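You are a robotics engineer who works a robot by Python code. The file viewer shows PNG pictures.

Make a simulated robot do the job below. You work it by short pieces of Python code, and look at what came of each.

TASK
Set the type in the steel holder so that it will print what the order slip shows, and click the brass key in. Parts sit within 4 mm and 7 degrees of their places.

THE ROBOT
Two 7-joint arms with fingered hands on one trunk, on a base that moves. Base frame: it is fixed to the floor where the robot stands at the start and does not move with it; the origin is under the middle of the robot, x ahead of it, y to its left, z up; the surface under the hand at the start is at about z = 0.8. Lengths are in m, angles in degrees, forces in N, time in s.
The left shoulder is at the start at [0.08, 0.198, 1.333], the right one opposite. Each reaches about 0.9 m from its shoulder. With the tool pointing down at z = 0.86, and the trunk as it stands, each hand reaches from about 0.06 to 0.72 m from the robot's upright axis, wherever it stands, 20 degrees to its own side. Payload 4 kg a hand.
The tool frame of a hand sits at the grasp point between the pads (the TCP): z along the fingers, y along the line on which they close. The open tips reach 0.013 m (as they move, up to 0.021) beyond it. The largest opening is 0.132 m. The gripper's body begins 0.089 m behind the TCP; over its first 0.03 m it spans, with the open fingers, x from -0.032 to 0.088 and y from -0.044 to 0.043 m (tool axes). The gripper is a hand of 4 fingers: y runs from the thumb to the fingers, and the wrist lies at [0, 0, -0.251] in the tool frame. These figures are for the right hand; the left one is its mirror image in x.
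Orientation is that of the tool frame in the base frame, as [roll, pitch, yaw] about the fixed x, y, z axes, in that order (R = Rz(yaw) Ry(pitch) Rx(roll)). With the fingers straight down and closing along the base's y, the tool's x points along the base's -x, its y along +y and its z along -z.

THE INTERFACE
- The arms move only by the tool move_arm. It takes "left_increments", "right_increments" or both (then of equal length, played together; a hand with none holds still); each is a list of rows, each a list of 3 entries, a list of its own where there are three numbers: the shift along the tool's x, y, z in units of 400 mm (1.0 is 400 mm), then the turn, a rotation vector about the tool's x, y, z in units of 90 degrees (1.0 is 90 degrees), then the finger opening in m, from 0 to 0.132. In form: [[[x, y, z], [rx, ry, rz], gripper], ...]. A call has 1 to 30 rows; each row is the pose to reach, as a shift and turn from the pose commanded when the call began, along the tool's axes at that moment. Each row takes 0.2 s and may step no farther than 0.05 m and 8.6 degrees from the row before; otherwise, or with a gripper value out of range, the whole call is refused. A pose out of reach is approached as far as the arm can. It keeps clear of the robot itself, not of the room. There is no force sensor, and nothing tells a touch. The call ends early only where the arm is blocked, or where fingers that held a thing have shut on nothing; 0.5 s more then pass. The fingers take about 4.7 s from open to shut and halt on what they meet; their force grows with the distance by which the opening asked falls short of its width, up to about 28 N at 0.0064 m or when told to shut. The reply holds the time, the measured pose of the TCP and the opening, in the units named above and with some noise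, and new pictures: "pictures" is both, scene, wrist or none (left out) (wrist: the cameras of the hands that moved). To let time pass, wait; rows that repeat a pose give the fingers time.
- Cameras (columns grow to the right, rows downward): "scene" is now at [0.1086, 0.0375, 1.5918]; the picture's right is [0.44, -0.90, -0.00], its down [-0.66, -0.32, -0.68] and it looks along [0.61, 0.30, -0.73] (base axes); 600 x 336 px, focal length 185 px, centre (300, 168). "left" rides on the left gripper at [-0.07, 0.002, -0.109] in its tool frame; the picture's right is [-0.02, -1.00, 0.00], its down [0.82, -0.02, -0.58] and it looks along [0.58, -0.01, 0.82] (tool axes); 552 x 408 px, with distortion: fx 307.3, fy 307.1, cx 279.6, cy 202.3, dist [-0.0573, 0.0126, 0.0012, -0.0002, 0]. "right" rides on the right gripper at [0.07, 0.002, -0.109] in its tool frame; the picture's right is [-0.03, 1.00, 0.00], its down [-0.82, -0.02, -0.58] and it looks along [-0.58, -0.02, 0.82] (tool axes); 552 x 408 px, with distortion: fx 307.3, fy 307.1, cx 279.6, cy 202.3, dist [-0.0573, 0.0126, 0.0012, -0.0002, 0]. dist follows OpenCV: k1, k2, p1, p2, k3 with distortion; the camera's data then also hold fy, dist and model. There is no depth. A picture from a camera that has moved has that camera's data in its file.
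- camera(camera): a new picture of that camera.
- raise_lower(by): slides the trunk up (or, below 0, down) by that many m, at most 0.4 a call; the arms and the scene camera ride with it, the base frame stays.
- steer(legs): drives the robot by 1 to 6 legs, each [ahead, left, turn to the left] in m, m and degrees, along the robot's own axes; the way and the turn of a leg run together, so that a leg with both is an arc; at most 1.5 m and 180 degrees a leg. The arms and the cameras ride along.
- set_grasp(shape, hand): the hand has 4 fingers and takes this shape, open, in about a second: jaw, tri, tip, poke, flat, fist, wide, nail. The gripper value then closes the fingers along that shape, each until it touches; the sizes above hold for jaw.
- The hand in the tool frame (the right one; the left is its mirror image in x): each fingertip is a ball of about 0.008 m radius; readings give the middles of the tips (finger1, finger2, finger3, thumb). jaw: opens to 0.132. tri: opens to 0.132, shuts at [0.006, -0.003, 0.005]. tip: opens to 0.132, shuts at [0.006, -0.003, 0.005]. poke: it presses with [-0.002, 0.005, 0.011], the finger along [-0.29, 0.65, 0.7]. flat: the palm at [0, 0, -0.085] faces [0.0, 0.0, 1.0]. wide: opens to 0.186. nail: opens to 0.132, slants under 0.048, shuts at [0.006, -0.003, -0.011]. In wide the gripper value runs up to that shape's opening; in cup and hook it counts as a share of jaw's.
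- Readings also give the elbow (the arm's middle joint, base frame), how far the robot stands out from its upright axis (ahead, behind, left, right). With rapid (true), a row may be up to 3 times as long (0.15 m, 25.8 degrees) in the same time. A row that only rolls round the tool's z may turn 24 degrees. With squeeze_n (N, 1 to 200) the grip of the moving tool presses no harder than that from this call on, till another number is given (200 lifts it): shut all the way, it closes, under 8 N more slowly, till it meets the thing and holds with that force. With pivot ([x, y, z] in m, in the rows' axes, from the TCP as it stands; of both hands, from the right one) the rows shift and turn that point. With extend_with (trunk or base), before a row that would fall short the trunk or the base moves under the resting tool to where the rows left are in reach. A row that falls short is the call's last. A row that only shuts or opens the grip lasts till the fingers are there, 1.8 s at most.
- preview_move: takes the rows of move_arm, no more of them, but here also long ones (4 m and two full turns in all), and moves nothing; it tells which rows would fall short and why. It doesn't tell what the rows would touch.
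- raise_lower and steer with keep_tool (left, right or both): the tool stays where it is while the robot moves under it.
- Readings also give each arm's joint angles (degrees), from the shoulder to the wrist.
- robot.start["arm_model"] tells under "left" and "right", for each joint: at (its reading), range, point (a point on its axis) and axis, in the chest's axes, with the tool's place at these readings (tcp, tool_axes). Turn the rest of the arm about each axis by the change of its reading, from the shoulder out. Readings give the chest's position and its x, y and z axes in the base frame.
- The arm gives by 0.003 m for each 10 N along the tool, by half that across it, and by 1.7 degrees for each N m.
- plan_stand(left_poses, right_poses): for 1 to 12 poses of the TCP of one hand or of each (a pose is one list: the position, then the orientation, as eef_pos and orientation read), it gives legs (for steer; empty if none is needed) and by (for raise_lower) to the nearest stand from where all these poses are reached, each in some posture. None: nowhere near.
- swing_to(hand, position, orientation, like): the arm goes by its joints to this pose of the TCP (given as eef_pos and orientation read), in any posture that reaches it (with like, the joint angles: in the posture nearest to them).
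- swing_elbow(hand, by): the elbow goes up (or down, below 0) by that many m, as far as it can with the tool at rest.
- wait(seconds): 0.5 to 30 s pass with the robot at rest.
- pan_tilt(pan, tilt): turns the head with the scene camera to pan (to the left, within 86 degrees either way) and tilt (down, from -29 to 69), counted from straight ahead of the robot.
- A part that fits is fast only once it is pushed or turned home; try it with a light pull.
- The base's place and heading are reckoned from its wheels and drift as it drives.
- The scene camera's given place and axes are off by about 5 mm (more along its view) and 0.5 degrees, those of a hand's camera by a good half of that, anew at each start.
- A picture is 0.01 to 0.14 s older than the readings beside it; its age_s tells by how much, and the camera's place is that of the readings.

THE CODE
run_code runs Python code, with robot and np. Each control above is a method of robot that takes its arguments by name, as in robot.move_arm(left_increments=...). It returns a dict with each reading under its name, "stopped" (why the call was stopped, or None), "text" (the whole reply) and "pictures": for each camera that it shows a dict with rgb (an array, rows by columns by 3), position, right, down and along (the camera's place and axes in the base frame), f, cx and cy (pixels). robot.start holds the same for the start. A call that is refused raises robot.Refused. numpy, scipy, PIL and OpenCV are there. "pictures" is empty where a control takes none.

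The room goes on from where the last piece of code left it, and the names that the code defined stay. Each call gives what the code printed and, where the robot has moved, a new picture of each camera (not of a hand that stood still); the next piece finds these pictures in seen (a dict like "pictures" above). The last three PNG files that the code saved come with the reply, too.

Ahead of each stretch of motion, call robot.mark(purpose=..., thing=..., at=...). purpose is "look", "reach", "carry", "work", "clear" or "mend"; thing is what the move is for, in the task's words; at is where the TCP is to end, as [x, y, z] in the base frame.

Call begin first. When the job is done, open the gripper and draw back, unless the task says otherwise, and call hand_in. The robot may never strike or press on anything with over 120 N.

Request:
begin()

```text
The code runs in /workdir/runs/start0.
t: 0.0
left_eef_pos: [0.4746, 0.3691, 1.0088]
left_orientation: [-180.0, 0.0, -179.9]
left_finger_gap: 0.1319
left_shape: jaw
left_fingertips: [[-0.0177, 0.0738, 0.0053], [0.0185, 0.0741, 0.0052], [0.0186, -0.0735, 0.0048], [-0.0182, -0.0734, 0.0054]]
left_joint angles: [23.5, -13.2, 91.3, 35.8, 62.3, -150.6, 128.8]
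left_elbow: [0.1997, 0.2513, 1.1724]
right_eef_pos: [0.6346, 0.0094, 1.0729]
right_orientation: [-179.9, -0.1, 179.9]
right_finger_gap: 0.1316
right_shape: jaw
right_fingertips: [[0.0179, 0.0746, 0.0055], [-0.0179, 0.0739, 0.005], [-0.0186, -0.0745, 0.0042], [0.0172, -0.074, 0.0047]]
right_joint angles: [-20.5, 47.4, 34.8, 32.1, 116.6, 151.8, 47.2]
right_elbow: [0.3562, -0.0962, 1.2342]
trunk travel left (down, up): [-0.743, 0.097]
robot x, y, heading: [-0.0022, -0.0001, 0.1]
stands out: [0.695, 0.275, 0.452, 0.284]
chest position: [0.0047, 0.0013, 1.3338]
chest axes: [[1.0, 0.0, -0.0029], [0.0, 1.0, -0.0011], [0.0029, 0.0011, 1.0]]
head pan, tilt: [25.8, 46.9]
at 0 s; pictures: scene, right, left
```

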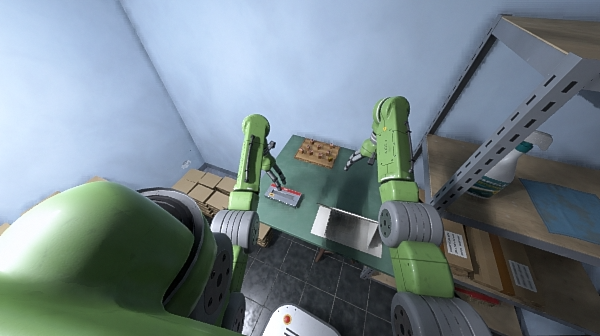

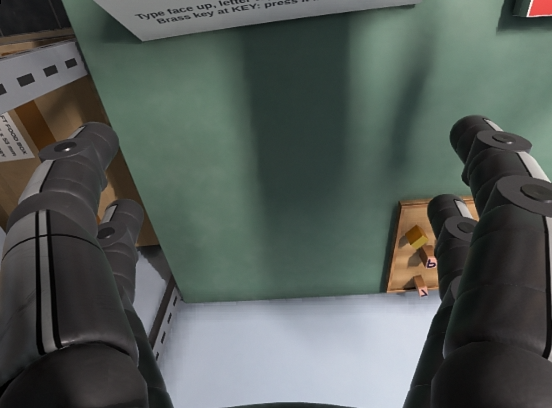

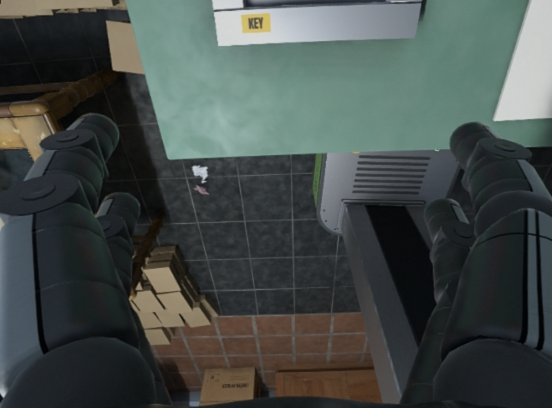

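```python
import numpy as np, cv2, os
from PIL import Image
print(robot.start.keys())
print(os.getcwd())
P=robot.start['pictures']
for k,v in P.items():
    print(k,{a:(b if a!='rgb' else b.shape) for a,b in v.items()})
def up(rgb,box,s,name):
    x0,y0,x1,y1=box
    im=Image.fromarray(rgb[y0:y1,x0:x1]).resize(((x1-x0)*s,(y1-y0)*s),Image.LANCZOS); im.save(name)
up(P['scene']['rgb'],(240,110,420,280),6,'a.png')
up(P['right']['rgb'],(0,0,552,408),2,'b.png')
print(robot.start['arm_model'])
```

```text
dict_keys(['stopped', 'text', 't', 'left_eef_pos', 'left_orientation', 'left_finger_gap', 'left_shape', 'left_fingertips', 'left_joint angles', 'left_elbow', 'right_eef_pos', 'right_orientation', 'right_finger_gap', 'right_shape', 'right_fingertips', 'right_joint angles', 'right_elbow', 'trunk travel left (down, up)', 'robot x, y, heading', 'stands out', 'chest position', 'chest axes', 'head pan, tilt', 'pictures', 'arm_model'])
/workdir/runs/start0
scene {'position': array([0.1086, 0.0375, 1.5918]), 'right': array([ 4.353e-01, -9.003e-01, -3.000e-04]), 'down': array([-0.6595, -0.3187, -0.6808]), 'along': array([ 0.6128,  0.2965, -0.7325]), 'f': 185.1, 'cx': 300.0, 'cy': 168.0, 'age_s': 0.039, 'rgb': (336, 600, 3)}
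right {'position': array([0.5642, 0.0116, 1.1822]), 'right': array([ 0.0251,  0.9997, -0.001 ]), 'down': array([ 0.8167, -0.0199,  0.5767]), 'along': array([ 0.5765, -0.0153, -0.8169]), 'f': 307.3, 'cx': 279.6, 'cy': 202.3, 'fy': 307.1, 'dist': array([-0.0573,  0.0126,  0.0012, -0.0002,  0.    ]), 'model': 'radial', 'age_s': 0.021, 'rgb': (408, 552, 3)}
left {'position': array([0.5455, 0.3705, 1.1183]), 'right': array([ 0.0241, -0.9997, -0.0011]), 'down': array([-0.8166, -0.0203,  0.5769]), 'along': array([-0.5768, -0.013 , -0.8168]), 'f': 307.3, 'cx': 279.6, 'cy': 202.3, 'fy': 307.1, 'dist': array([-0.0573,  0.0126,  0.0012, -0.0002,  0.    ]), 'model': 'radial', 'age_s': 0.029, 'rgb': (408, 552, 3)}
{'left': {'at': [23.47, -13.17, 91.33, 35.81, 62.29, -150.59, 128.8], 'range': [[-107.0, 107.0], [-66.0, 124.0], [-26.0, 95.0], [2.0, 147.0], [-164.0, 164.0], [-164.0, 164.0], [-172.0, 172.0]], 'point': [[0.0759, 0.196, 0.1006], [0.0762, 0.1961, 0.0006], [0.0415, 0.181, -0.1631], [0.1991, 0.2494, -0.1617], [0.2943, 0.2908, -0.1547], [0.468, 0.3662, -0.0698], [0.4684, 0.3664, -0.1398]], 'axis': [[-0.0029, -0.0011, 1.0], [0.3982, -0.9173, 0.0001], [0.3982, -0.9173, 0.0001], [0.3982, -0.9173, 0.0001], [-0.837, -0.3635, -0.409], [-0.546, -0.6759, 0.4951], [-0.0059, -0.0028, 1.0]], 'slides': [False, False, False, False, False, False, False], 'tcp': [0.4695, 0.3669, -0.3212], 'tool_axes': [[-1.0, 0.0006, -0.0059], [0.0006, 1.0, 0.0028], [0.0059, 0.0028, -1.0]]}, 'right': {'at': [-20.54, 47.43, 34.82, 32.12, 116.64, 151.81, 47.2], 'range': [[-107.0, 107.0], [-66.0, 124.0], [-26.0, 95.0], [2.0, 147.0], [-164.0, 164.0], [-164.0, 164.0], [-172.0, 172.0]], 'point': [[0.0759, -0.1991, 0.1002], [0.0762, -0.199, 0.0001], [0.1923, -0.1555, -0.1131], [0.3527, -0.0954, -0.0995], [0.4498, -0.059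, -0.0917], [0.6266, 0.0072, -0.0056], [0.6269, 0.0073, -0.0756]], 'axis': [[0.0029, 0.0011, -1.0], [0.3508, -0.9364, 0.0], [0.3508, -0.9364, 0.0], [0.3508, -0.9364, 0.0], [0.8519, 0.3191, 0.4153], [0.5909, 0.636, -0.4963], [0.0049, 0.0015, -1.0]], 'slides': [False, False, False, False, False, False, False], 'tcp': [0.6278, 0.0076, -0.2569], 'tool_axes': [[-1.0, 0.0002, -0.0049], [0.0002, 1.0, 0.0015], [0.0049, 0.0015, -1.0]]}}
at 0 s; pictures: a.png, b.png
```

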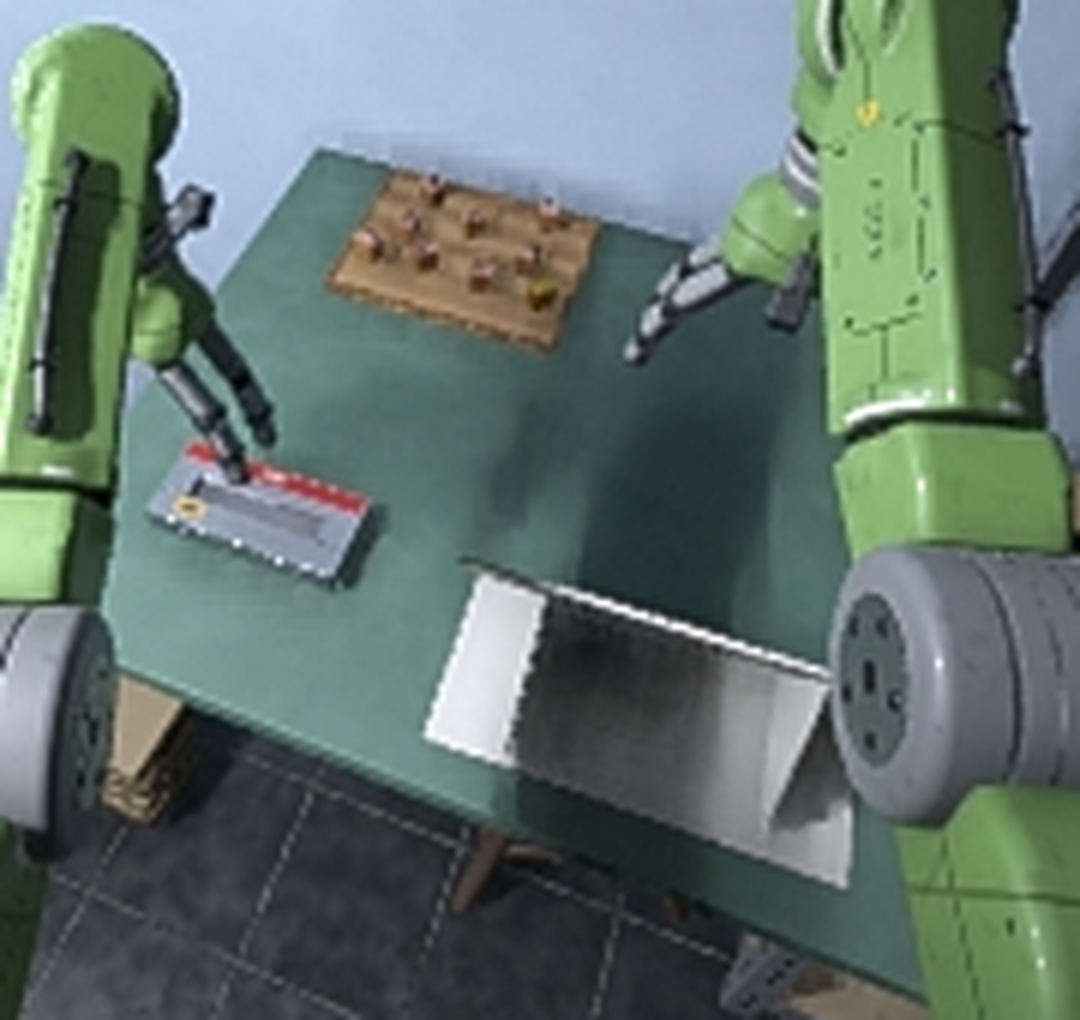

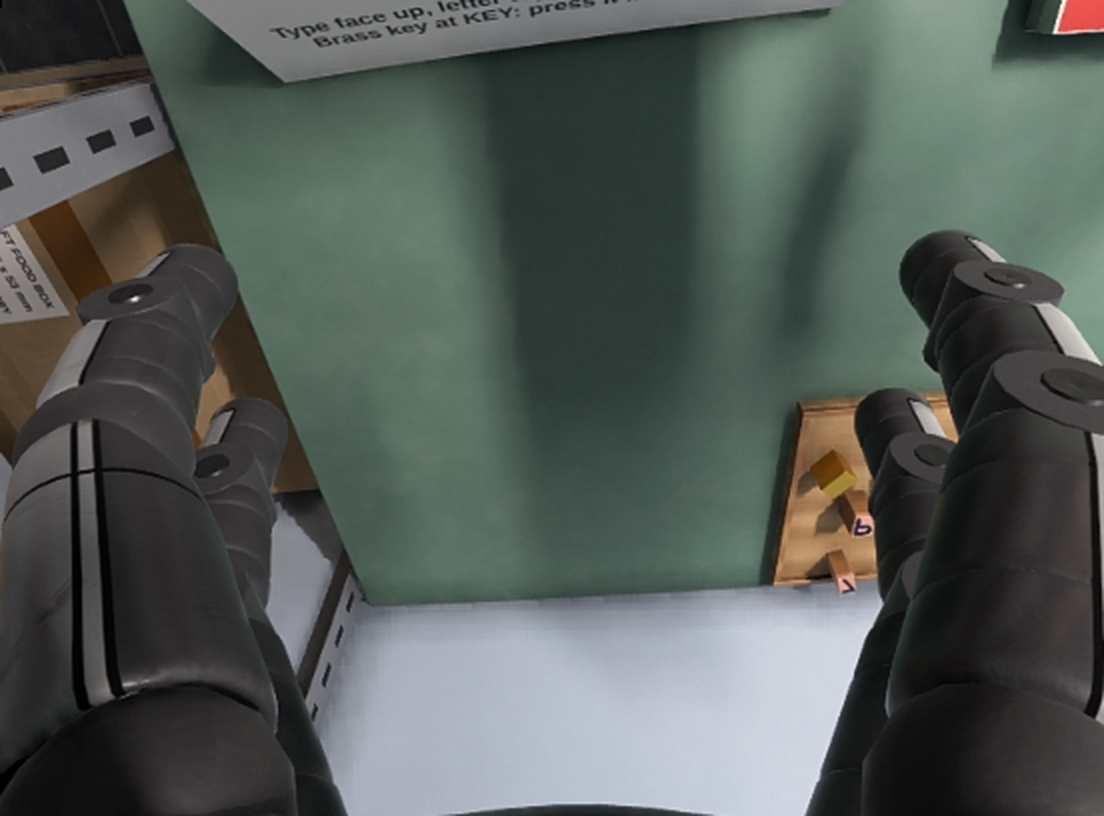

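```python
from scipy.spatial.transform import Rotation as Rot
def ray(c,u,v):
    if 'dist' in c:
        K=np.array([[c['f'],0,c['cx']],[0,c['fy'],c['cy']],[0,0,1]])
        x,y=cv2.undistortPoints(np.array([[[u,v]]],float),K,np.array(c['dist'])).ravel()
    else:
        x,y=(u-c['cx'])/c['f'],(v-c['cy'])/c['f']
    d=np.array(c['along'])+x*np.array(c['right'])+y*np.array(c['down'])
    return np.array(c['position']),d/np.linalg.norm(d)
def bp(c,u,v,z):
    p,d=ray(c,u,v); return p+d*(z-p[2])/d[2]
def proj(c,X):
    X=np.atleast_2d(X)-c['position']
    x=X@c['right']/(X@c['along']); y=X@c['down']/(X@c['along'])
    if 'dist' in c:
        k1,k2,p1,p2,k3=c['dist']; r2=x*x+y*y; g=1+k1*r2+k2*r2**2
        x,y=x*g+2*p1*x*y+p2*(r2+2*x*x),y*g+p1*(r2+2*y*y)+2*p2*x*y
    return np.c_[c['f']*x+c['cx'],c.get('fy',c['f'])*y+c['cy']]
np.set_printoptions(precision=4,suppress=True)
S=P['scene']
for n,(u,v) in dict(tFL=(320,150),tray1=(330,285),tray2=(550,348),tray3=(600,220),tray4=(392,172),key=(541,295),h1=(147,512),h2=(335,585),h3=(372,500),h4=(190,445),s1=(425,737),s2=(850,885),s3=(480,573),s4=(830,675),tnear=(115,675),tn2=(920,1000)).items():
    print(n,bp(S,240+u/6,110+v/6,0.8))
for n,(u,v) in dict(key=(416,237),tr=(400,200),tr2=(387,292),tc=(184,302),s1=(142,40),s2=(420,4),h=(520,15)).items():
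    print(n,bp(P['right'],u,v,0.8))
for n,(u,v) in dict(h1=(218,45),h2=(416,38),key=(256,22),tc=(169,159),s=(495,119)).items():
    print(n,bp(P['left'],u,v,0.8))
```

```text
tFL [1.0346 0.5373 0.8   ]
tray1 [0.8372 0.4242 0.8   ]
tray2 [0.8515 0.1915 0.8   ]
tray3 [1.0563 0.2054 0.8   ]
tray4 [1.0338 0.4445 0.8   ]
key [0.9175 0.2241 0.8   ]
h1 [0.5192 0.4387 0.8   ]
h2 [0.5256 0.2619 0.8   ]
h3 [0.6142 0.2707 0.8   ]
h4 [0.5971 0.4439 0.8   ]
s1 [0.4407 0.1453 0.8   ]
s2 [ 0.471  -0.1525  0.8   ]
s3 [0.5873 0.16   0.8   ]
s4 [ 0.6202 -0.1138  0.8   ]
tnear [0.3824 0.3781 0.8   ]
tn2 [ 0.4199 -0.2034  0.8   ]
key [0.9105 0.231  0.8   ]
tr [0.834  0.1884 0.8   ]
tr2 [1.0523 0.2078 0.8   ]
tc [ 1.0736 -0.1931  0.8   ]
s1 [ 0.6051 -0.1455  0.8   ]
s2 [0.5774 0.1613 0.8   ]
h [0.5874 0.2754 0.8   ]
h1 [0.5012 0.4279 0.8   ]
h2 [0.513 0.242 0.8  ]
key [0.5212 0.3917 0.8   ]
tc [0.3793 0.4955 0.8   ]
s [0.4382 0.1331 0.8   ]
at 0 s; pictures: none, as the robot has not moved
```

```python
up(S['rgb'],(160,150,480,336),4,'a.png')
up(P['left']['rgb'],(0,0,552,408),2,'b.png')
up(S['rgb'],(380,0,600,336),3,'c.png')
for n,(u,v) in dict(foot=(317,261),foot2=(353,262),box=(264,246),box2=(272,228),post=(366,275),basef=(290,306),basef2=(335,328)).items():
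    print(n,bp(S,u,v,0.0),bp(S,u,v,0.3))
for z in (0.8,1.0,1.2,1.4):
    print(z,bp(S,440,205,z),bp(S,585,70,z),bp(P['right'],85,60,z))
for z in (0.2,0.3,0.4):
  print([bp(P['left'],u,v,z) for u,v in [(343,202),(420,205),(318,155),(325,232)]])
for poses in ([[0.56,0.35,0.85,180,0,90],[1.0,0.38,0.85,180,0,90],[0.9,0.23,0.85,180,0,90]],[[0.56,0.35,0.85,180,0,-90],[1.0,0.38,0.85,180,0,-90],[0.9,0.23,0.85,180,0,-90]],[[0.9,0.3,0.85,180,0,180]]):
    print(robot.plan_stand(left_poses=poses)['text'])
```

```text
foot [0.5847 0.117  0.    ] [0.495 0.102 0.3  ]
foot2 [ 0.7028 -0.1443  0.    ] [ 0.5908 -0.11    0.3   ]
box [0.4994 0.5642 0.    ] [0.4257 0.465  0.3   ]
box2 [0.665  0.5876 0.    ] [0.5602 0.4839 0.3   ]
post [ 0.6553 -0.2576  0.    ] [ 0.5523 -0.2019  0.3   ]
basef [0.2339 0.1755 0.    ] [0.2103 0.1495 0.3   ]
basef2 [ 0.2593 -0.1423  0.    ] [ 0.2309 -0.1084  0.3   ]
0.8 [ 0.847  -0.3709  0.8   ] [ 3.5779 -1.9201  0.8   ] [ 0.6229 -0.2193  0.8   ]
1.0 [ 0.6605 -0.2678  1.    ] [ 2.7016 -1.4256  1.    ] [ 0.5922 -0.0985  1.    ]
1.2 [ 0.474  -0.1646  1.2   ] [ 1.8253 -0.9311  1.2   ] [0.5615 0.0224 1.2   ]
1.4 [ 0.2875 -0.0614  1.4   ] [ 0.949  -0.4367  1.4   ] [0.5307 0.1432 1.4   ]
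[array([-0.0958,  0.1237,  0.2   ]), array([-0.1019, -0.167 ,  0.2   ]), array([0.0918, 0.2335, 0.2   ]), array([-0.2415,  0.174 ,  0.2   ])]
[array([-0.0259,  0.1506,  0.3   ]), array([-0.0314, -0.1084,  0.3   ]), array([0.1412, 0.2485, 0.3   ]), array([-0.1558,  0.1954,  0.3   ])]
[array([0.0439, 0.1774, 0.4   ]), array([ 0.0391, -0.0499,  0.4   ]), array([0.1906, 0.2634, 0.4   ]), array([-0.0701,  0.2168,  0.4   ])]
legs: [[0.225, 0.225, 0.0], [0.0, 0.0, -60.0]]
by: -0.1
legs: [[0.225, 0.225, 0.0], [0.0, 0.0, -60.0]]
by: -0.1
legs: [[0.3, -0.075, 0.0], [0.0, 0.0, -15.0]]
by: -0.2
at 0 s; pictures: scene, a.png, b.png, c.png
```

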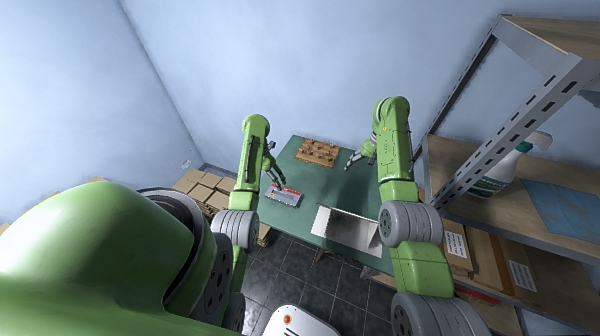

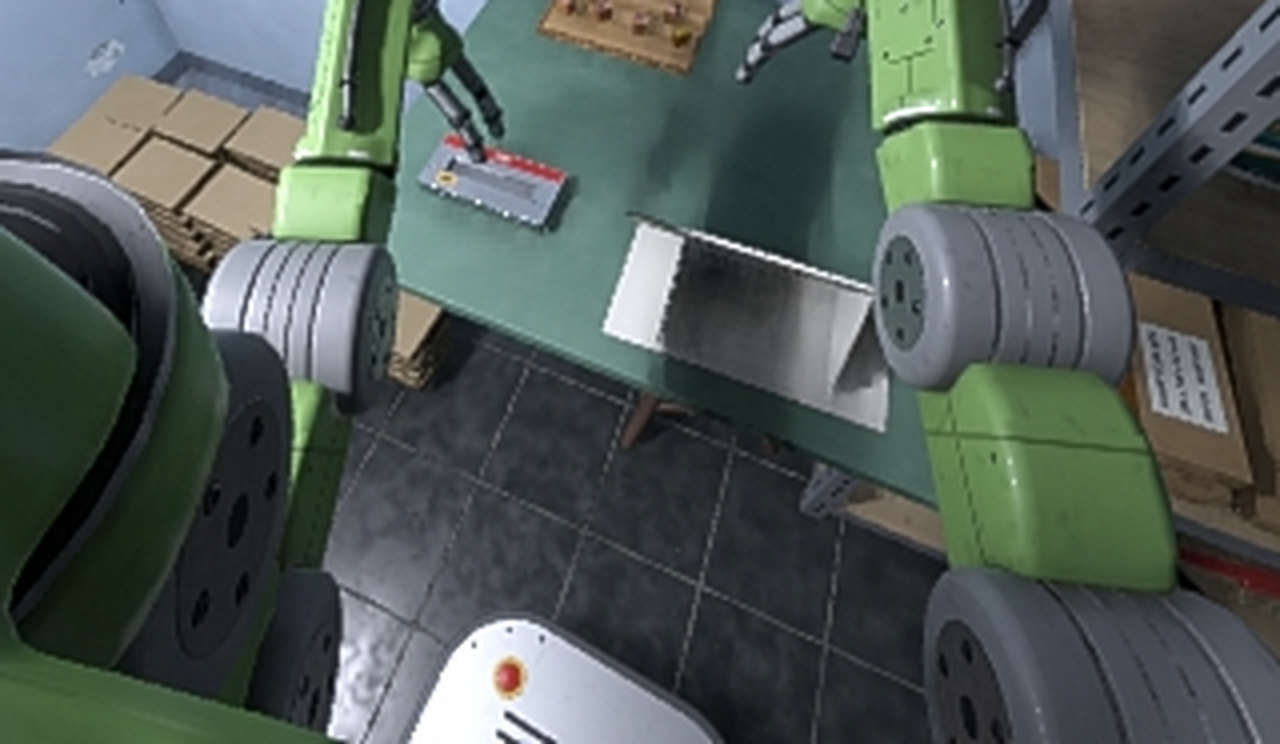

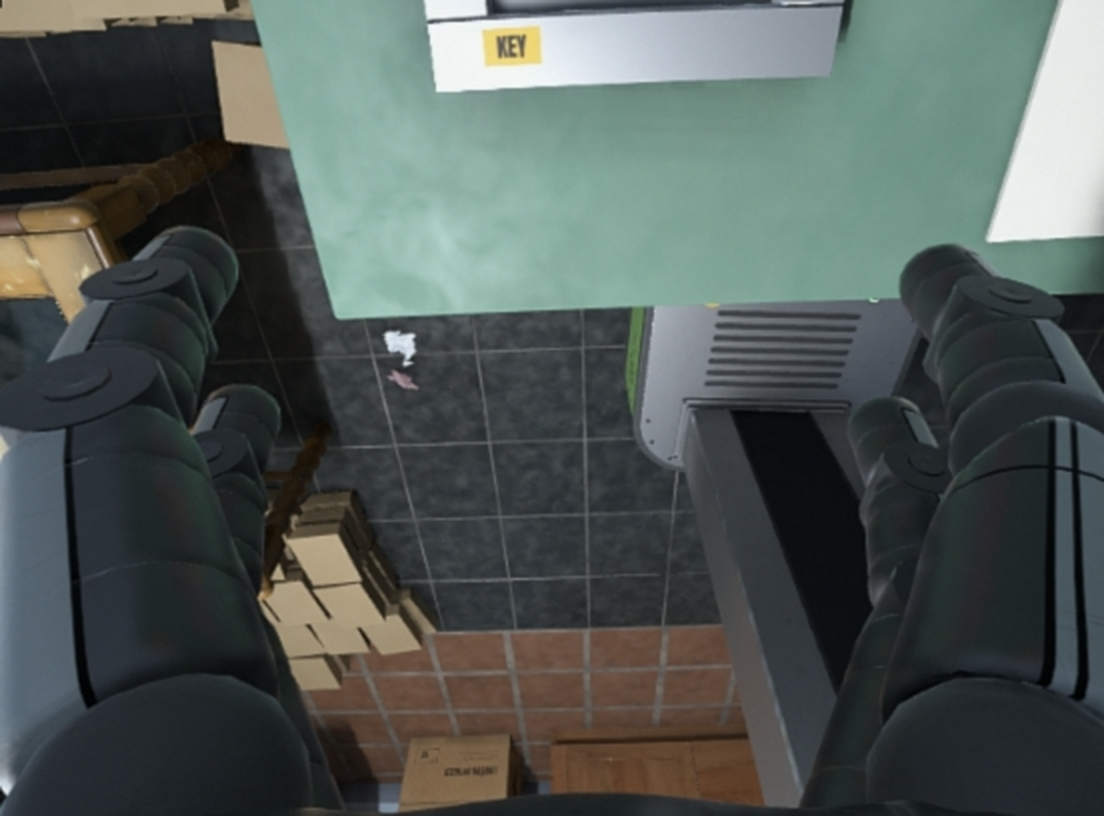

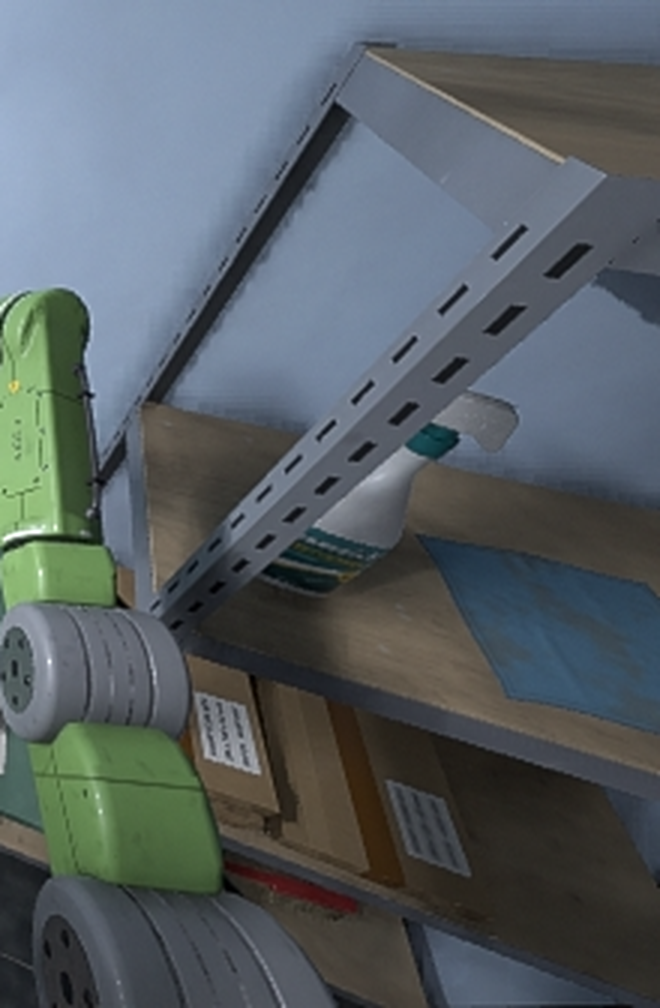

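```python
def tri(rs):
    A=np.zeros((3,3));b=np.zeros(3)
    for p,d in rs:
        M=np.eye(3)-np.outer(d,d);A+=M;b+=M@p
    X=np.linalg.solve(A,b)
    return X,[round(float(np.linalg.norm(np.cross(X-p,d))),4) for p,d in rs]
print('estop',tri([ray(S,287.3,322.5),ray(P['left'],356,152)]))
print('KEY',tri([ray(S,240+190/6,110+508/6),ray(P['left'],256,22.5)]))
print('corner',tri([ray(S,240+147/6,110+512/6),ray(P['left'],218,45)]))
print('b',tri([ray(S,240+530/6,110+253/6),ray(P['right'],431,263)]))
for z in (0.2,0.25,0.3):
    print(z,[bp(S,160+u/4,150+v/4,z)[:2] for u,v in [(412,740),(460,645),(480,624),(515,617),(545,622),(690,705),(722,740)]])
for u,v in [(432,183),(549,208),(410,218),(474,216),(368,240),(424,248),(530,255),(482,268),(541,290)]:
    print(bp(S,240+u/6-.5,110+v/6-.5,0.84))
ims=[robot.camera(camera='scene')['pictures']['scene']['rgb'].astype(float) for i in range(6)]
Sm=np.mean(ims,0).astype(np.uint8)
up(np.clip(Sm*1.8,0,255).astype(np.uint8),(240,220,400,336),7,'a.png')
up(Sm,(255,130,345,215),12,'b.png')
```

```text
estop (array([0.1417, 0.1306, 0.2744]), [0.0004, 0.0004])
KEY (array([0.5223, 0.3912, 0.832 ]), [0.0019, 0.0019])
corner (array([0.5048, 0.4236, 0.8283]), [0.0008, 0.0008])
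b (array([0.9283, 0.2445, 0.8417]), [0.0008, 0.0008])
0.2 [array([0.0371, 0.2328]), array([0.1568, 0.227 ]), array([0.1917, 0.2128]), array([0.2224, 0.1691]), array([0.2368, 0.1252]), array([ 0.2414, -0.1044]), array([ 0.2254, -0.1568])]
0.25 [array([0.0396, 0.2257]), array([0.1551, 0.2202]), array([0.1888, 0.2065]), array([0.2183, 0.1644]), array([0.2322, 0.122 ]), array([ 0.2366, -0.0993]), array([ 0.2212, -0.1498])]
0.3 [array([0.0422, 0.2187]), array([0.1533, 0.2134]), array([0.1858, 0.2002]), array([0.2143, 0.1596]), array([0.2276, 0.1189]), array([ 0.2318, -0.0942]), array([ 0.217 , -0.1428])]
[0.9919 0.3824 0.84  ]
[1.007  0.2552 0.84  ]
[0.9288 0.38   0.84  ]
[0.9607 0.3213 0.84  ]
[0.8787 0.4044 0.84  ]
[0.8924 0.3482 0.84  ]
[0.9291 0.248  0.84  ]
[0.8903 0.2844 0.84  ]
[0.886 0.221 0.84 ]
at 0 s; pictures: a.png, b.png
```

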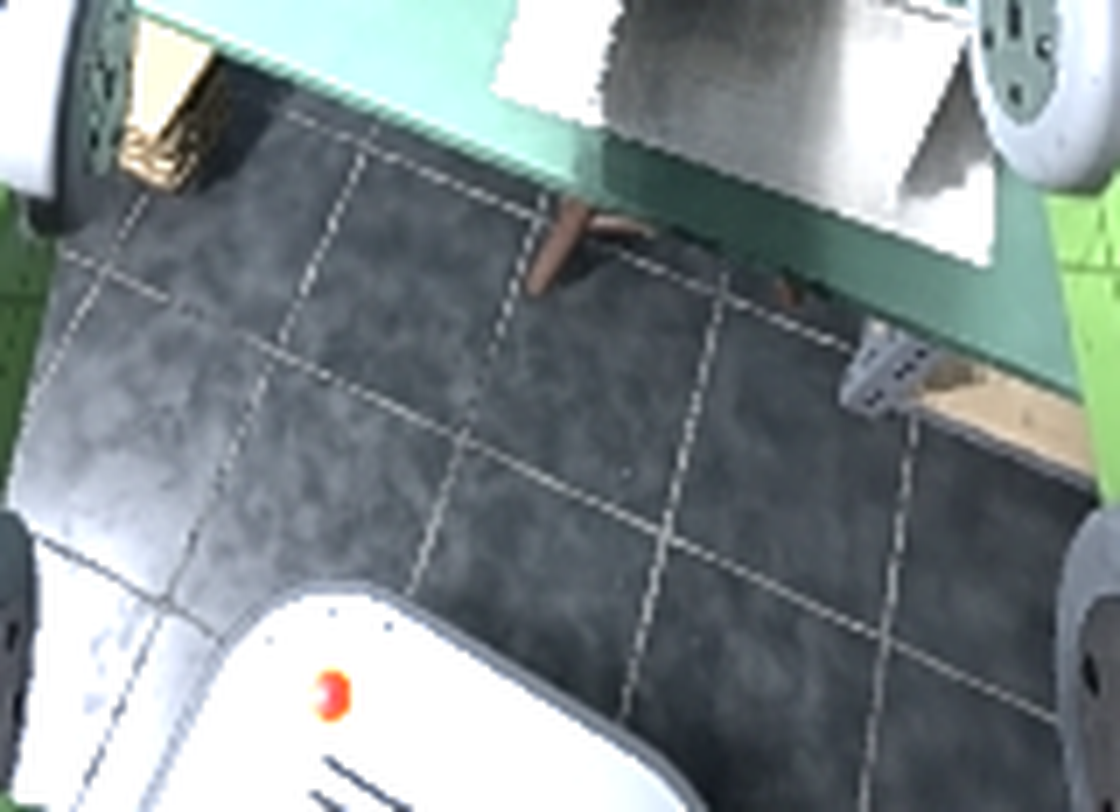

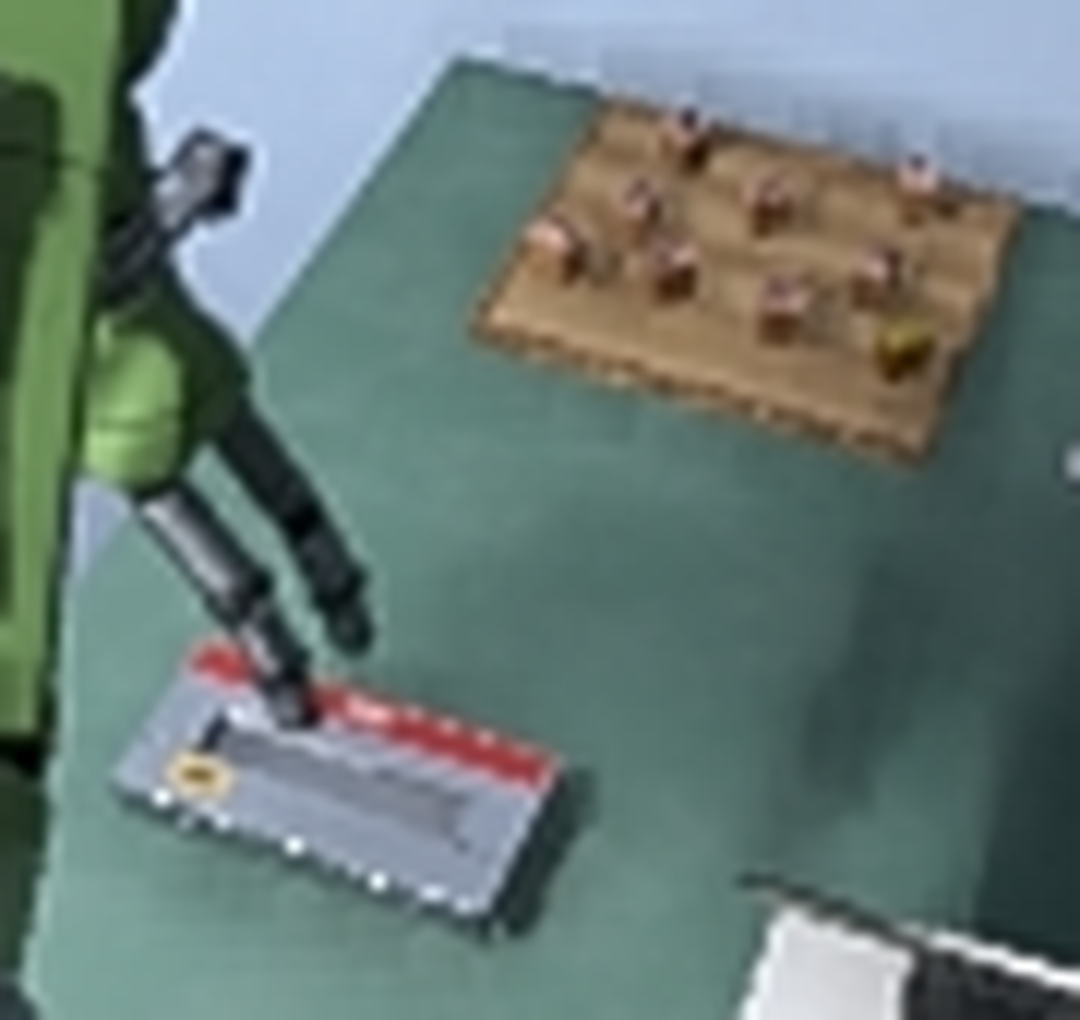

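```python
from scipy.optimize import least_squares
AM=robot.start['arm_model']
def fk(side,q,pts=False):
    m=AM[side];R=np.eye(3);t=np.zeros(3);out=[]
    for a,p,q0,qi in zip(m['axis'],m['point'],m['at'],q):
        a=np.array(a);p=np.array(p);out.append(R@p+t)
        Ri=Rot.from_rotvec(a/np.linalg.norm(a)*np.radians(qi-q0)).as_matrix()
        t=R@(p-Ri@p)+t;R=R@Ri
    r=(R@np.array(m['tcp'])+t,R@np.array(m['tool_axes']).T)
    return r+(np.array(out),) if pts else r
def Rd(yaw): return Rot.from_euler('xyz',[180,0,yaw],degrees=True).as_matrix()
def ik(side,p,R,stand,q0=None):
    bx,by,h,dz=stand
    C=Rot.from_euler('z',h,degrees=True).as_matrix();c=np.array([bx,by,1.3338+dz])+C@[0.005,0,0]
    pl=C.T@(np.array(p)-c);Rl=C.T@R
    rg=np.array(AM[side]['range'])
    def f(q):
        a,b=fk(side,q);return np.r_[(a-pl)*1000,Rot.from_matrix(b@Rl.T).as_rotvec()*200,(q-q00)*1e-3]
    q00=np.array(q0 if q0 is not None else AM[side]['at'])
    s=least_squares(f,q00,bounds=(rg[:,0],rg[:,1]))
    return s.x,np.linalg.norm(s.fun[:6]),(fk(side,s.x,True)[2]@C.T+c)
qq=[20,10,70,35,62,-150,30]
for st in [(0.3,0.1,0,-0.1),(0.28,0.15,-20,-0.05),(0.27,0.18,-30,-0.05),(0.27,0.18,-30,0),(0.28,0.15,-20,-0.1)]:
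    print(st)
    for p in [(0.992,0.382,0.835),(1.007,0.255,0.835),(0.93,0.38,0.835),(0.555,0.39,0.84),(0.555,0.29,0.84),(0.555,0.29,0.92)]:
        q,e,pt=ik('left',p,Rd(93),st,qq);print('  ',p,np.round(q),round(e,1),'minz',pt[:6,2].min().round(3))
```

```text
(0.3, 0.1, 0, -0.1)
   (0.992, 0.382, 0.835) [   8.   57.   13.   20.   36. -110.   31.] 0.0 minz 1.085
   (1.007, 0.255, 0.835) [  -4.   68.   -0.   19.   33. -105.   40.] 0.0 minz 1.086
   (0.93, 0.38, 0.835) [   9.   27.   44.   29.   44. -125.   38.] 0.0 minz 1.049
   (0.555, 0.39, 0.84) [  28.  -63.   70.  108.   65. -154.   40.] 0.0 minz 0.995
   (0.555, 0.29, 0.84) [  -2.  -66.   65.  115.   64. -153.   69.] 0.0 minz 0.997
   (0.555, 0.29, 0.92) [  -2.  -66.   63.  130.   74. -164.   79.] 35.8 minz 0.996
(0.28, 0.15, -20, -0.05)
   (0.992, 0.382, 0.835) [  28.   36.   30.   25.   36. -112.   32.] 0.0 minz 1.081
   (1.007, 0.255, 0.835) [  15.   42.   24.   23.   35. -108.   43.] 0.0 minz 1.086
   (0.93, 0.38, 0.835) [  28.   13.   50.   35.   42. -122.   37.] 0.0 minz 1.056
   (0.555, 0.39, 0.84) [  53.  -61.   50.  120.   53. -138.   23.] 0.0 minz 1.027
   (0.555, 0.29, 0.84) [  13.  -66.   48.  124.   49. -134.   60.] 0.0 minz 1.036
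   (0.555, 0.29, 0.92) [  13.  -66.   52.  134.   74. -164.   84.] 8.9 minz 1.044
(0.27, 0.18, -30, -0.05)
   (0.992, 0.382, 0.835) [  38.   30.   36.   28.   38. -115.   34.] 0.0 minz 1.073
   (1.007, 0.255, 0.835) [  25.   35.   32.   25.   36. -112.   45.] 0.0 minz 1.081
   (0.93, 0.38, 0.835) [  38.    8.   53.   38.   43. -124.   38.] 0.0 minz 1.051
   (0.555, 0.39, 0.84) [  65.  -63.   47.  123.   51. -137.   20.] 0.0 minz 1.03
   (0.555, 0.29, 0.84) [  21.  -66.   43.  128.   49. -133.   61.] 0.0 minz 1.037
   (0.555, 0.29, 0.92) [  21.  -66.   47.  139.   74. -164.   87.] 8.3 minz 1.045
(0.27, 0.18, -30, 0)
   (0.992, 0.382, 0.835) [  38.   33.   27.   26.   33. -104.   28.] 0.0 minz 1.086
   (1.007, 0.255, 0.835) [  25.   40.   21.   23.   31. -101.   40.] 0.0 minz 1.086
   (0.93, 0.38, 0.835) [  38.   10.   46.   37.   37. -114.   32.] 0.0 minz 1.075
   (0.555, 0.39, 0.84) [  65.  -62.   44.  116.   41. -121.   10.] 0.0 minz 1.063
   (0.555, 0.29, 0.84) [  21.  -66.   42.  120.   40. -118.   52.] 0.0 minz 1.071
   (0.555, 0.29, 0.92) [  21.  -66.   45.  132.   57. -144.   69.] 0.0 minz 1.096
(0.28, 0.15, -20, -0.1)
   (0.992, 0.382, 0.835) [  28.   35.   37.   26.   42. -122.   37.] 0.0 minz 1.057
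   (1.007, 0.255, 0.835) [  15.   40.   33.   23.   40. -118.   48.] 0.0 minz 1.064
   (0.93, 0.38, 0.835) [  28.   13.   57.   35.   48. -132.   43.] 0.0 minz 1.035
   (0.555, 0.39, 0.84) [  52.  -66.   60.  121.   65. -154.   36.] 0.0 minz 0.995
   (0.555, 0.29, 0.84) [  13.  -66.   52.  129.   66. -154.   76.] 0.0 minz 0.994
   (0.555, 0.29, 0.92) [  13.  -66.   47.  146.   74. -164.   84.] 36.3 minz 0.995
at 0 s; pictures: none, as the robot has not moved
```

```python
Rr=P['right']
p0,d0=ray(Rr,142,40);_,d1=ray(Rr,95,0);n=np.cross(d0,d1)
p,d=ray(S,240+830/6,110+680/6);ridge=p+d*((p0-p)@n)/(d@n);print('ridge',ridge)
def Rof(o): return Rot.from_euler('xyz',o,degrees=True).as_matrix()
cmd={s:[np.array(robot.start[s+'_eef_pos']),Rof(robot.start[s+'_orientation'])] for s in('left','right')}
def rows_from(side,poses,grips):
    p0,R0=cmd[side]
    return [[(R0.T@(p-p0)/0.4).tolist(),(Rot.from_matrix(R0.T@R).as_rotvec(degrees=True)/90).tolist(),float(g)] for (p,R),g in zip(poses,grips)]
def line(p0,R0,p1,R1,n):
    rv=Rot.from_matrix(R0.T@R1).as_rotvec()
    ss=[(1-np.cos(np.pi*i/n))/2 for i in range(1,n+1)]
    return [(p0+(p1-p0)*s,R0@Rot.from_rotvec(rv*s).as_matrix()) for s in ss]
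CT={}
for s in('left','right'):
    p,R=cmd[s];c=P[s];CT[s]=(R.T@(c['position']-p),R.T@c['right'],R.T@c['down'],R.T@c['along'])
def camat(side,p,R):
    c=dict(P[side]);a=CT[side];c.update(position=p+R@a[0],right=R@a[1],down=R@a[2],along=R@a[3]);return c
p0,R0=cmd['right']
for ang,dp in [(14,[-0.01,0,-0.02]),(12,[0,0,-0.02]),(10,[0.01,0,-0.01])]:
    R1=Rot.from_euler('y',ang,degrees=True).as_matrix()@R0;p1=p0+dp
    c=camat('right',p1,R1)
    print(c['position'],proj(c,[ridge,ridge+[-0.028,0.305,0],[0.605,-0.145,0.8],[0.577,0.161,0.8]]).round())
    print(robot.preview_move(right_increments=rows_from('right',line(p0,R0,p1,R1,4),[0.132]*4))['text'])
```

```text
ridge [ 0.658  -0.1272  0.7344]
[0.5827 0.0116 1.176 ] [[187. 142.]
 [401. 118.]
 [151. 108.]
 [412.  77.]]
every row is in reach
right fingertips at the last pose, as now bent (base frame): [[0.604, 0.083, 1.053], [0.639, 0.083, 1.044], [0.639, -0.065, 1.044], [0.604, -0.065, 1.053]]
[0.5885 0.0116 1.1744] [[185. 127.]
 [402. 102.]
 [148.  92.]
 [414.  59.]]
every row is in reach
right fingertips at the last pose, as now bent (base frame): [[0.614, 0.083, 1.052], [0.649, 0.083, 1.045], [0.649, -0.065, 1.045], [0.614, -0.065, 1.052]]
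[0.5942 0.0116 1.1828] [[185. 111.]
 [402.  86.]
 [148.  74.]
 [414.  41.]]
every row is in reach
right fingertips at the last pose, as now bent (base frame): [[0.624, 0.083, 1.062], [0.659, 0.083, 1.056], [0.659, -0.065, 1.056], [0.624, -0.065, 1.062]]
at 0 s; pictures: scene
```

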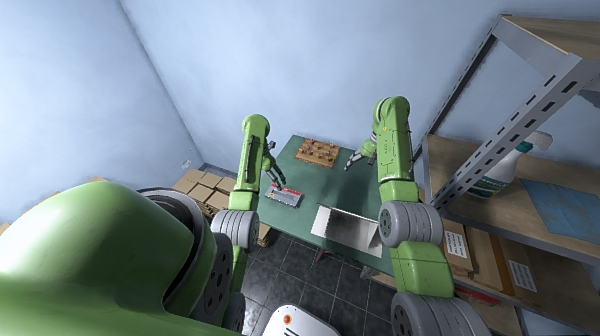

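```python
pa,da=ray(S,240+830/6,110+676/6);_,db=ray(S,240+480/6,110+573/6);n2=np.cross(da,db)
pr,_=ray(Rr,142,40)
n3=np.array([-0.075,1,0]);q3=np.array([0.605,-0.1455,0.8])
ridge=np.linalg.solve([n,n2,n3],[n@pr,n2@pa,n3@q3]);print(ridge)
for ang,dp in [(18,[-0.01,0,-0.02]),(15,[0,0,-0.02]),(20,[-0.015,0,-0.03])]:
    R1=Rot.from_euler('y',ang,degrees=True).as_matrix()@R0;p1=p0+dp
    c=camat('right',p1,R1)
    print(c['position'],proj(c,[ridge,ridge+[-0.028,0.305,0],[0.605,-0.145,0.8],[0.577,0.161,0.8]]).round())
    print(robot.preview_move(right_increments=rows_from('right',line(p0,R0,p1,R1,4),[0.132]*4))['text'])
```

```text
[ 0.4046 -0.1605  1.1536]
[0.5914 0.0116 1.1786] [[137217. 141834.]
 [-14148.  24454.]
 [   154.    123.]
 [   409.     93.]]
every row is in reach
right fingertips at the last pose, as now bent (base frame): [[0.604, 0.083, 1.054], [0.638, 0.083, 1.043], [0.638, -0.065, 1.043], [0.604, -0.065, 1.054]]
[0.5949 0.0116 1.1767] [[22161. 22904.]
 [-3226.  6114.]
 [  150.   104.]
 [  412.    72.]]
every row is in reach
right fingertips at the last pose, as now bent (base frame): [[0.614, 0.083, 1.053], [0.648, 0.083, 1.044], [0.648, -0.065, 1.044], [0.614, -0.065, 1.053]]
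[0.5908 0.0116 1.1697] [[ 96394.  98571.]
 [-12243.  21087.]
 [   152.    135.]
 [   411.    105.]]
right hand would fall short: row 4 (row 4: the arm is stretched; short by 0.005 m and 3.0 degrees; no clear posture reaches the last pose from here; it does with the base 0.141 m ahead and -0.141 to the left; it does with the tool turned by [10.0, -11.0, -4.0] degrees about the base axes; with extend_with the robot looks for a place from which the rows are in reach)
right fingertips at the last pose, as now bent (base frame): [[0.599, 0.083, 1.045], [0.633, 0.083, 1.033], [0.633, -0.065, 1.033], [0.599, -0.065, 1.045]]
at 0 s; pictures: scene
```

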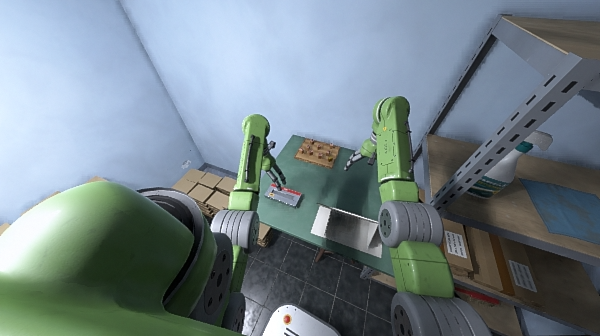

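```python
sl=np.array([[0.515,-0.152,0.955],[0.487,0.154,0.955],[0.605,-0.145,0.8],[0.577,0.161,0.8]])
for ang in (20,24,28):
  for dx in (-0.06,-0.04,-0.02,0):
    for dz in (0.04,0.0,-0.03):
        R1=Rot.from_euler('y',ang,degrees=True).as_matrix()@R0;p1=p0+[dx,-0.0,dz]
        q,e,_=ik('right',p1,R1,(0,0,0,0))
        if e<1:
            c=camat('right',p1,R1);print(ang,dx,dz,q.round(),c['position'],proj(c,sl).round().tolist())
```

```text
20 -0.06 0.0 [-20.  59.  35.   4. 115. 162.  40.] [0.5458 0.0116 1.1997] [[71.0, 86.0], [474.0, 35.0], [165.0, 169.0], [399.0, 142.0]]
20 -0.06 -0.03 [-20.  56.  31.  11. 116. 161.  41.] [0.5458 0.0116 1.1697] [[42.0, 81.0], [501.0, 23.0], [156.0, 172.0], [408.0, 144.0]]
20 -0.04 0.04 [-19.  75.  18.   5. 115. 162.  39.] [0.5658 0.0116 1.2397] [[97.0, 66.0], [448.0, 22.0], [174.0, 150.0], [390.0, 125.0]]
20 -0.04 0.0 [-19.  70.  16.  12. 117. 160.  41.] [0.5658 0.0116 1.1997] [[66.0, 58.0], [477.0, 5.0], [164.0, 153.0], [400.0, 126.0]]
20 -0.04 -0.03 [-19.  68.  11.  17. 120. 156.  44.] [0.5658 0.0116 1.1697] [[36.0, 50.0], [505.0, -11.0], [154.0, 156.0], [409.0, 127.0]]
24 -0.06 0.0 [-19.  69.  21.   5. 116. 162.  39.] [0.5547 0.0116 1.2014] [[76.0, 97.0], [468.0, 49.0], [166.0, 183.0], [398.0, 157.0]]
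24 -0.06 -0.03 [-19.  66.  18.  11. 118. 160.  41.] [0.5547 0.0116 1.1714] [[48.0, 91.0], [494.0, 36.0], [157.0, 186.0], [407.0, 158.0]]
28 -0.06 0.0 [-19.  88. -12.  16. 116. 164.  37.] [0.5638 0.0116 1.2025] [[80.0, 108.0], [463.0, 62.0], [167.0, 197.0], [398.0, 171.0]]
at 0 s; pictures: none, as the robot has not moved
```

```python
last={}
def show(r,side='left'):
    print('t',r['t'],'stopped',r['stopped'],side,np.array(r[side+'_eef_pos']),r[side+'_orientation'],'gap',r[side+'_finger_gap'],'q',r[side+'_joint angles'])
def go(side,poses,grips,**kw):
    global last
    if np.isscalar(grips): grips=[grips]*len(poses)
    r=robot.move_arm(**{side+'_increments':rows_from(side,poses,grips)},**kw)
    if r['stopped']:
        print(r['text']);cmd[side]=[np.array(r[side+'_eef_pos']),Rof(r[side+'_orientation'])]
    else: cmd[side]=[poses[-1][0].copy(),poses[-1][1].copy()]
    last=r;show(r,side);return r
R1=Rot.from_euler('y',22,degrees=True).as_matrix()@R0;p1=p0+[-0.058,0,-0.025]
ps=line(p0,R0,p1,R1,5)
t=robot.preview_move(right_increments=rows_from('right',ps,[0.132]*5))['text'];print(t)
if t.startswith('every'):
    robot.mark(purpose='look',thing='order slip',at=p1.tolist())
    r=go('right',ps,0.132)
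    def snap(cam,n=5):
        cs=[robot.camera(camera=cam)['pictures'][cam] for i in range(n)]
        c=dict(cs[-1]);c['rgb']=np.round(np.mean([x['rgb'].astype(float) for x in cs],0)).astype(np.uint8)
        for k in('position','right','down','along'): c[k]=np.mean([x[k] for x in cs],0)
        return c
    cslip=snap('right');up(cslip['rgb'],(20,0,532,220),3,'a.png')
```

```text
every row is in reach
right fingertips at the last pose, as now bent (base frame): [[0.556, 0.083, 1.051], [0.589, 0.083, 1.037], [0.589, -0.065, 1.037], [0.556, -0.065, 1.051]]
t 2.2 stopped None right [0.5745 0.0085 1.0483] [-180.0, -22.1, -180.0] gap 0.1316 q [-19.3, 59.5, 29.6, 8.0, 115.0, 162.6, 38.7]
at 2 s; pictures: scene, right, a.png
```

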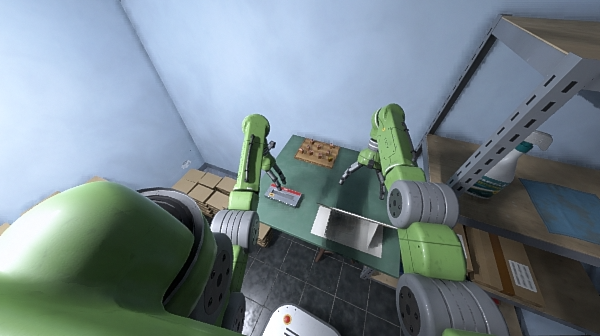

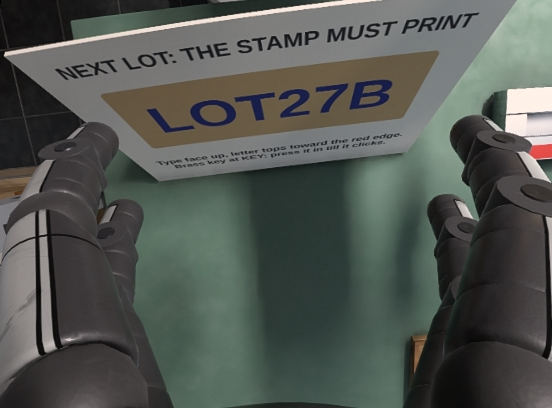

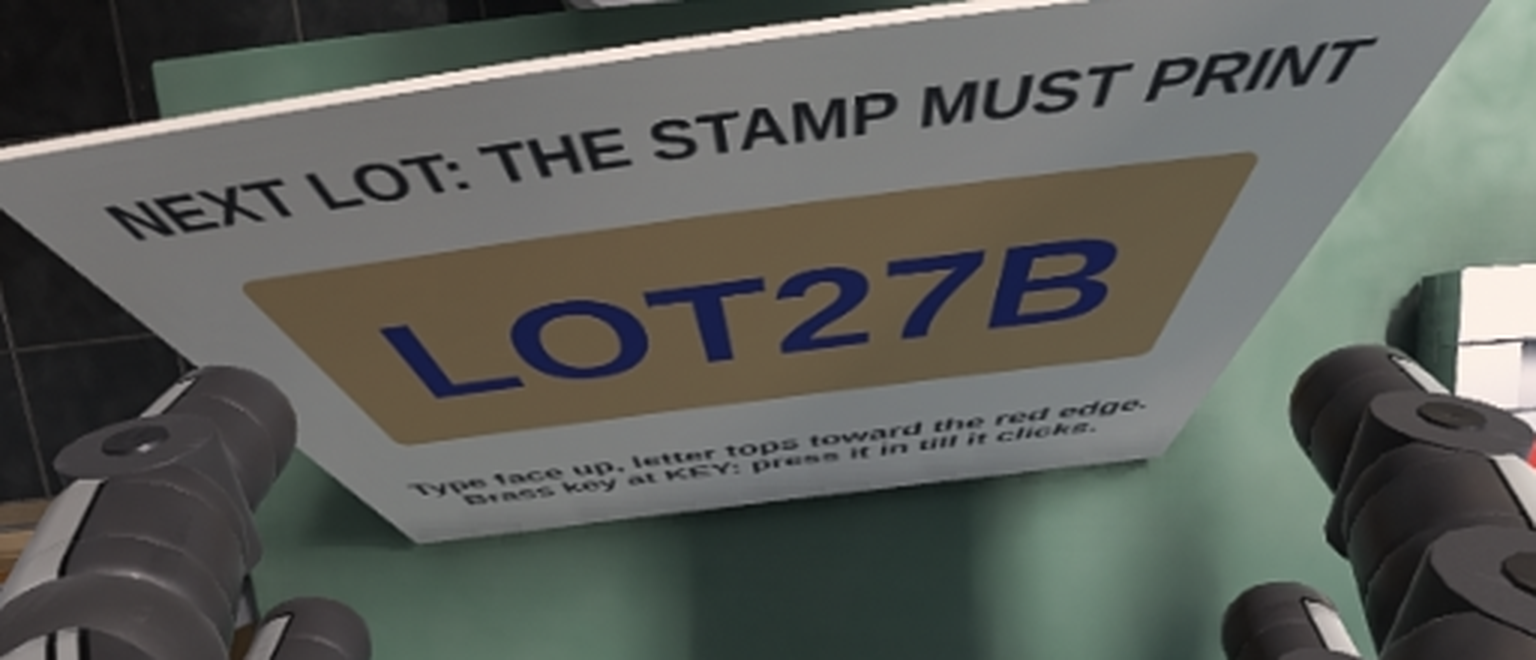

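```python
pa,da=ray(cslip,4,55);print('slip top',pa+da*((q3-pa)@n3)/(da@n3))
def test(st,W):
    bx,by,h,dz=st;C=Rot.from_euler('z',h,degrees=True).as_matrix()
    ps=[(C.T@(np.array(w[:3])-[bx,by,dz]),C.T@Rd(w[3])) for w in W]
    return robot.preview_move(left_increments=rows_from('left',ps,[0.04]*len(ps)))['text'].split('\n')[0][:420]
W=[(0.93,0.26,0.95,93),(1.01,0.255,0.9,93),(1.01,0.255,0.83,93),(0.995,0.385,0.83,93),(0.9,0.3,0.9,93),(0.555,0.28,0.91,93),(0.555,0.28,0.83,93),(0.55,0.33,0.83,93),(0.55,0.33,0.91,93),(0.545,0.4,0.91,93),(0.545,0.4,0.83,93)]
for st in [(0.27,0.18,-25,0),(0.285,0.12,-22,0),(0.28,0.12,-22,-0.03),(0.27,0.12,-22,-0.05),(0.29,0.10,-20,0)]:
    print(st,test(st,W))
```

```text
slip top [ 0.5019 -0.1532  0.9906]
(0.27, 0.18, -25, 0) left hand would fall short: row 6, 7, 8, 9, 10, 11 (row 6: the arm would meet the robot's body; short by 0.111 m and 0.0 degrees; no clear posture reaches the last pose from here; it does with the base 0.1 m ahead and 0.0 to the left; it does with the tool turned by [7.0, -13.0, 0.0] degrees about the base axes; with extend_with the robot looks for a place from which the rows are in reach)
(0.285, 0.12, -22, 0) left hand would fall short: row 6, 7, 8, 9, 10, 11 (row 6: the arm would meet the robot's body; short by 0.118 m and 0.0 degrees; another posture of the arm reaches the last pose; with extend_with the robot looks for a place from which the rows are in reach)
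(0.28, 0.12, -22, -0.03) left hand would fall short: row 6, 7, 8, 9, 10, 11 (row 6: the arm would meet the robot's body; short by 0.173 m and 0.0 degrees; another posture of the arm reaches the last pose; with extend_with the robot looks for a place from which the rows are in reach)
(0.27, 0.12, -22, -0.05) left hand would fall short: row 6, 7, 8, 9, 10, 11 (row 6: the arm would meet the robot's body; short by 0.173 m and 0.0 degrees; another posture of the arm reaches the last pose; with extend_with the robot looks for a place from which the rows are in reach)
(0.29, 0.1, -20, 0) left hand would fall short: row 6, 7, 8, 9, 10, 11 (row 6: the arm would meet the robot's body; short by 0.109 m and 0.0 degrees; another posture of the arm reaches the last pose; with extend_with the robot looks for a place from which the rows are in reach)
at 2 s; pictures: scene
```

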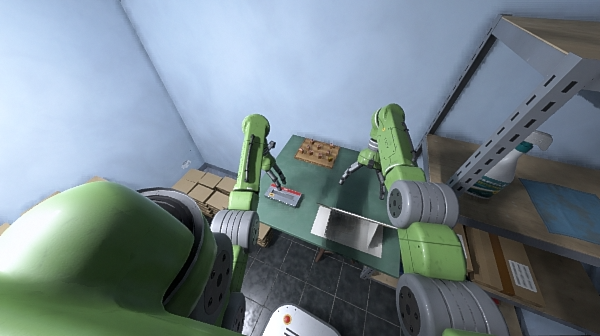

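```python
import re,time
def prev(W,side='left'):
    ps=[(np.array(w[:3]),Rd(w[3])) for w in W]
    return robot.preview_move(**{side+'_increments':rows_from(side,ps,[0.04]*len(ps))})['text'].split('\n')[0]
t0=time.time()
for z in (0.75,0.80,0.84,0.89,0.94):
    out=[]
    for a in (-10,10,30,50,70,90):
        rs=[0.5,0.3]+list(np.arange(0.28,0.07,-0.01))
        W=[(0.08+r*np.cos(np.radians(a)),0.198+r*np.sin(np.radians(a)),z,a+70) for r in rs]
        t=prev(W);m=re.search(r'row (\d+): ([^;]*)',t)
        out.append((a,round(rs[int(m.group(1))-2],2),m.group(2)[-12:]) if m else (a,'all'))
    print(z,out,round(time.time()-t0))
```

```text
0.75 [(-10, np.float64(0.08), 'he other arm'), (10, np.float64(0.22), "robot's body"), (30, np.float64(0.21), "robot's body"), (50, np.float64(0.18), "robot's body"), (70, 'all'), (90, 'all')] 2
0.8 [(-10, np.float64(0.08), 'he other arm'), (10, np.float64(0.21), "robot's body"), (30, np.float64(0.2), "robot's body"), (50, np.float64(0.19), "robot's body"), (70, 'all'), (90, 'all')] 3
0.84 [(-10, np.float64(0.08), 'he other arm'), (10, np.float64(0.2), "robot's body"), (30, np.float64(0.2), "robot's body"), (50, np.float64(0.18), "robot's body"), (70, 'all'), (90, 'all')] 4
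0.89 [(-10, np.float64(0.08), 'he other arm'), (10, np.float64(0.23), "robot's body"), (30, np.float64(0.18), "robot's body"), (50, np.float64(0.17), "robot's body"), (70, 'all'), (90, 'all')] 5
0.94 [(-10, 'all'), (10, 0.5, "robot's body"), (30, 0.3, "robot's body"), (50, 0.3, "robot's body"), (70, 'all'), (90, 'all')] 6
at 2 s; pictures: scene
```

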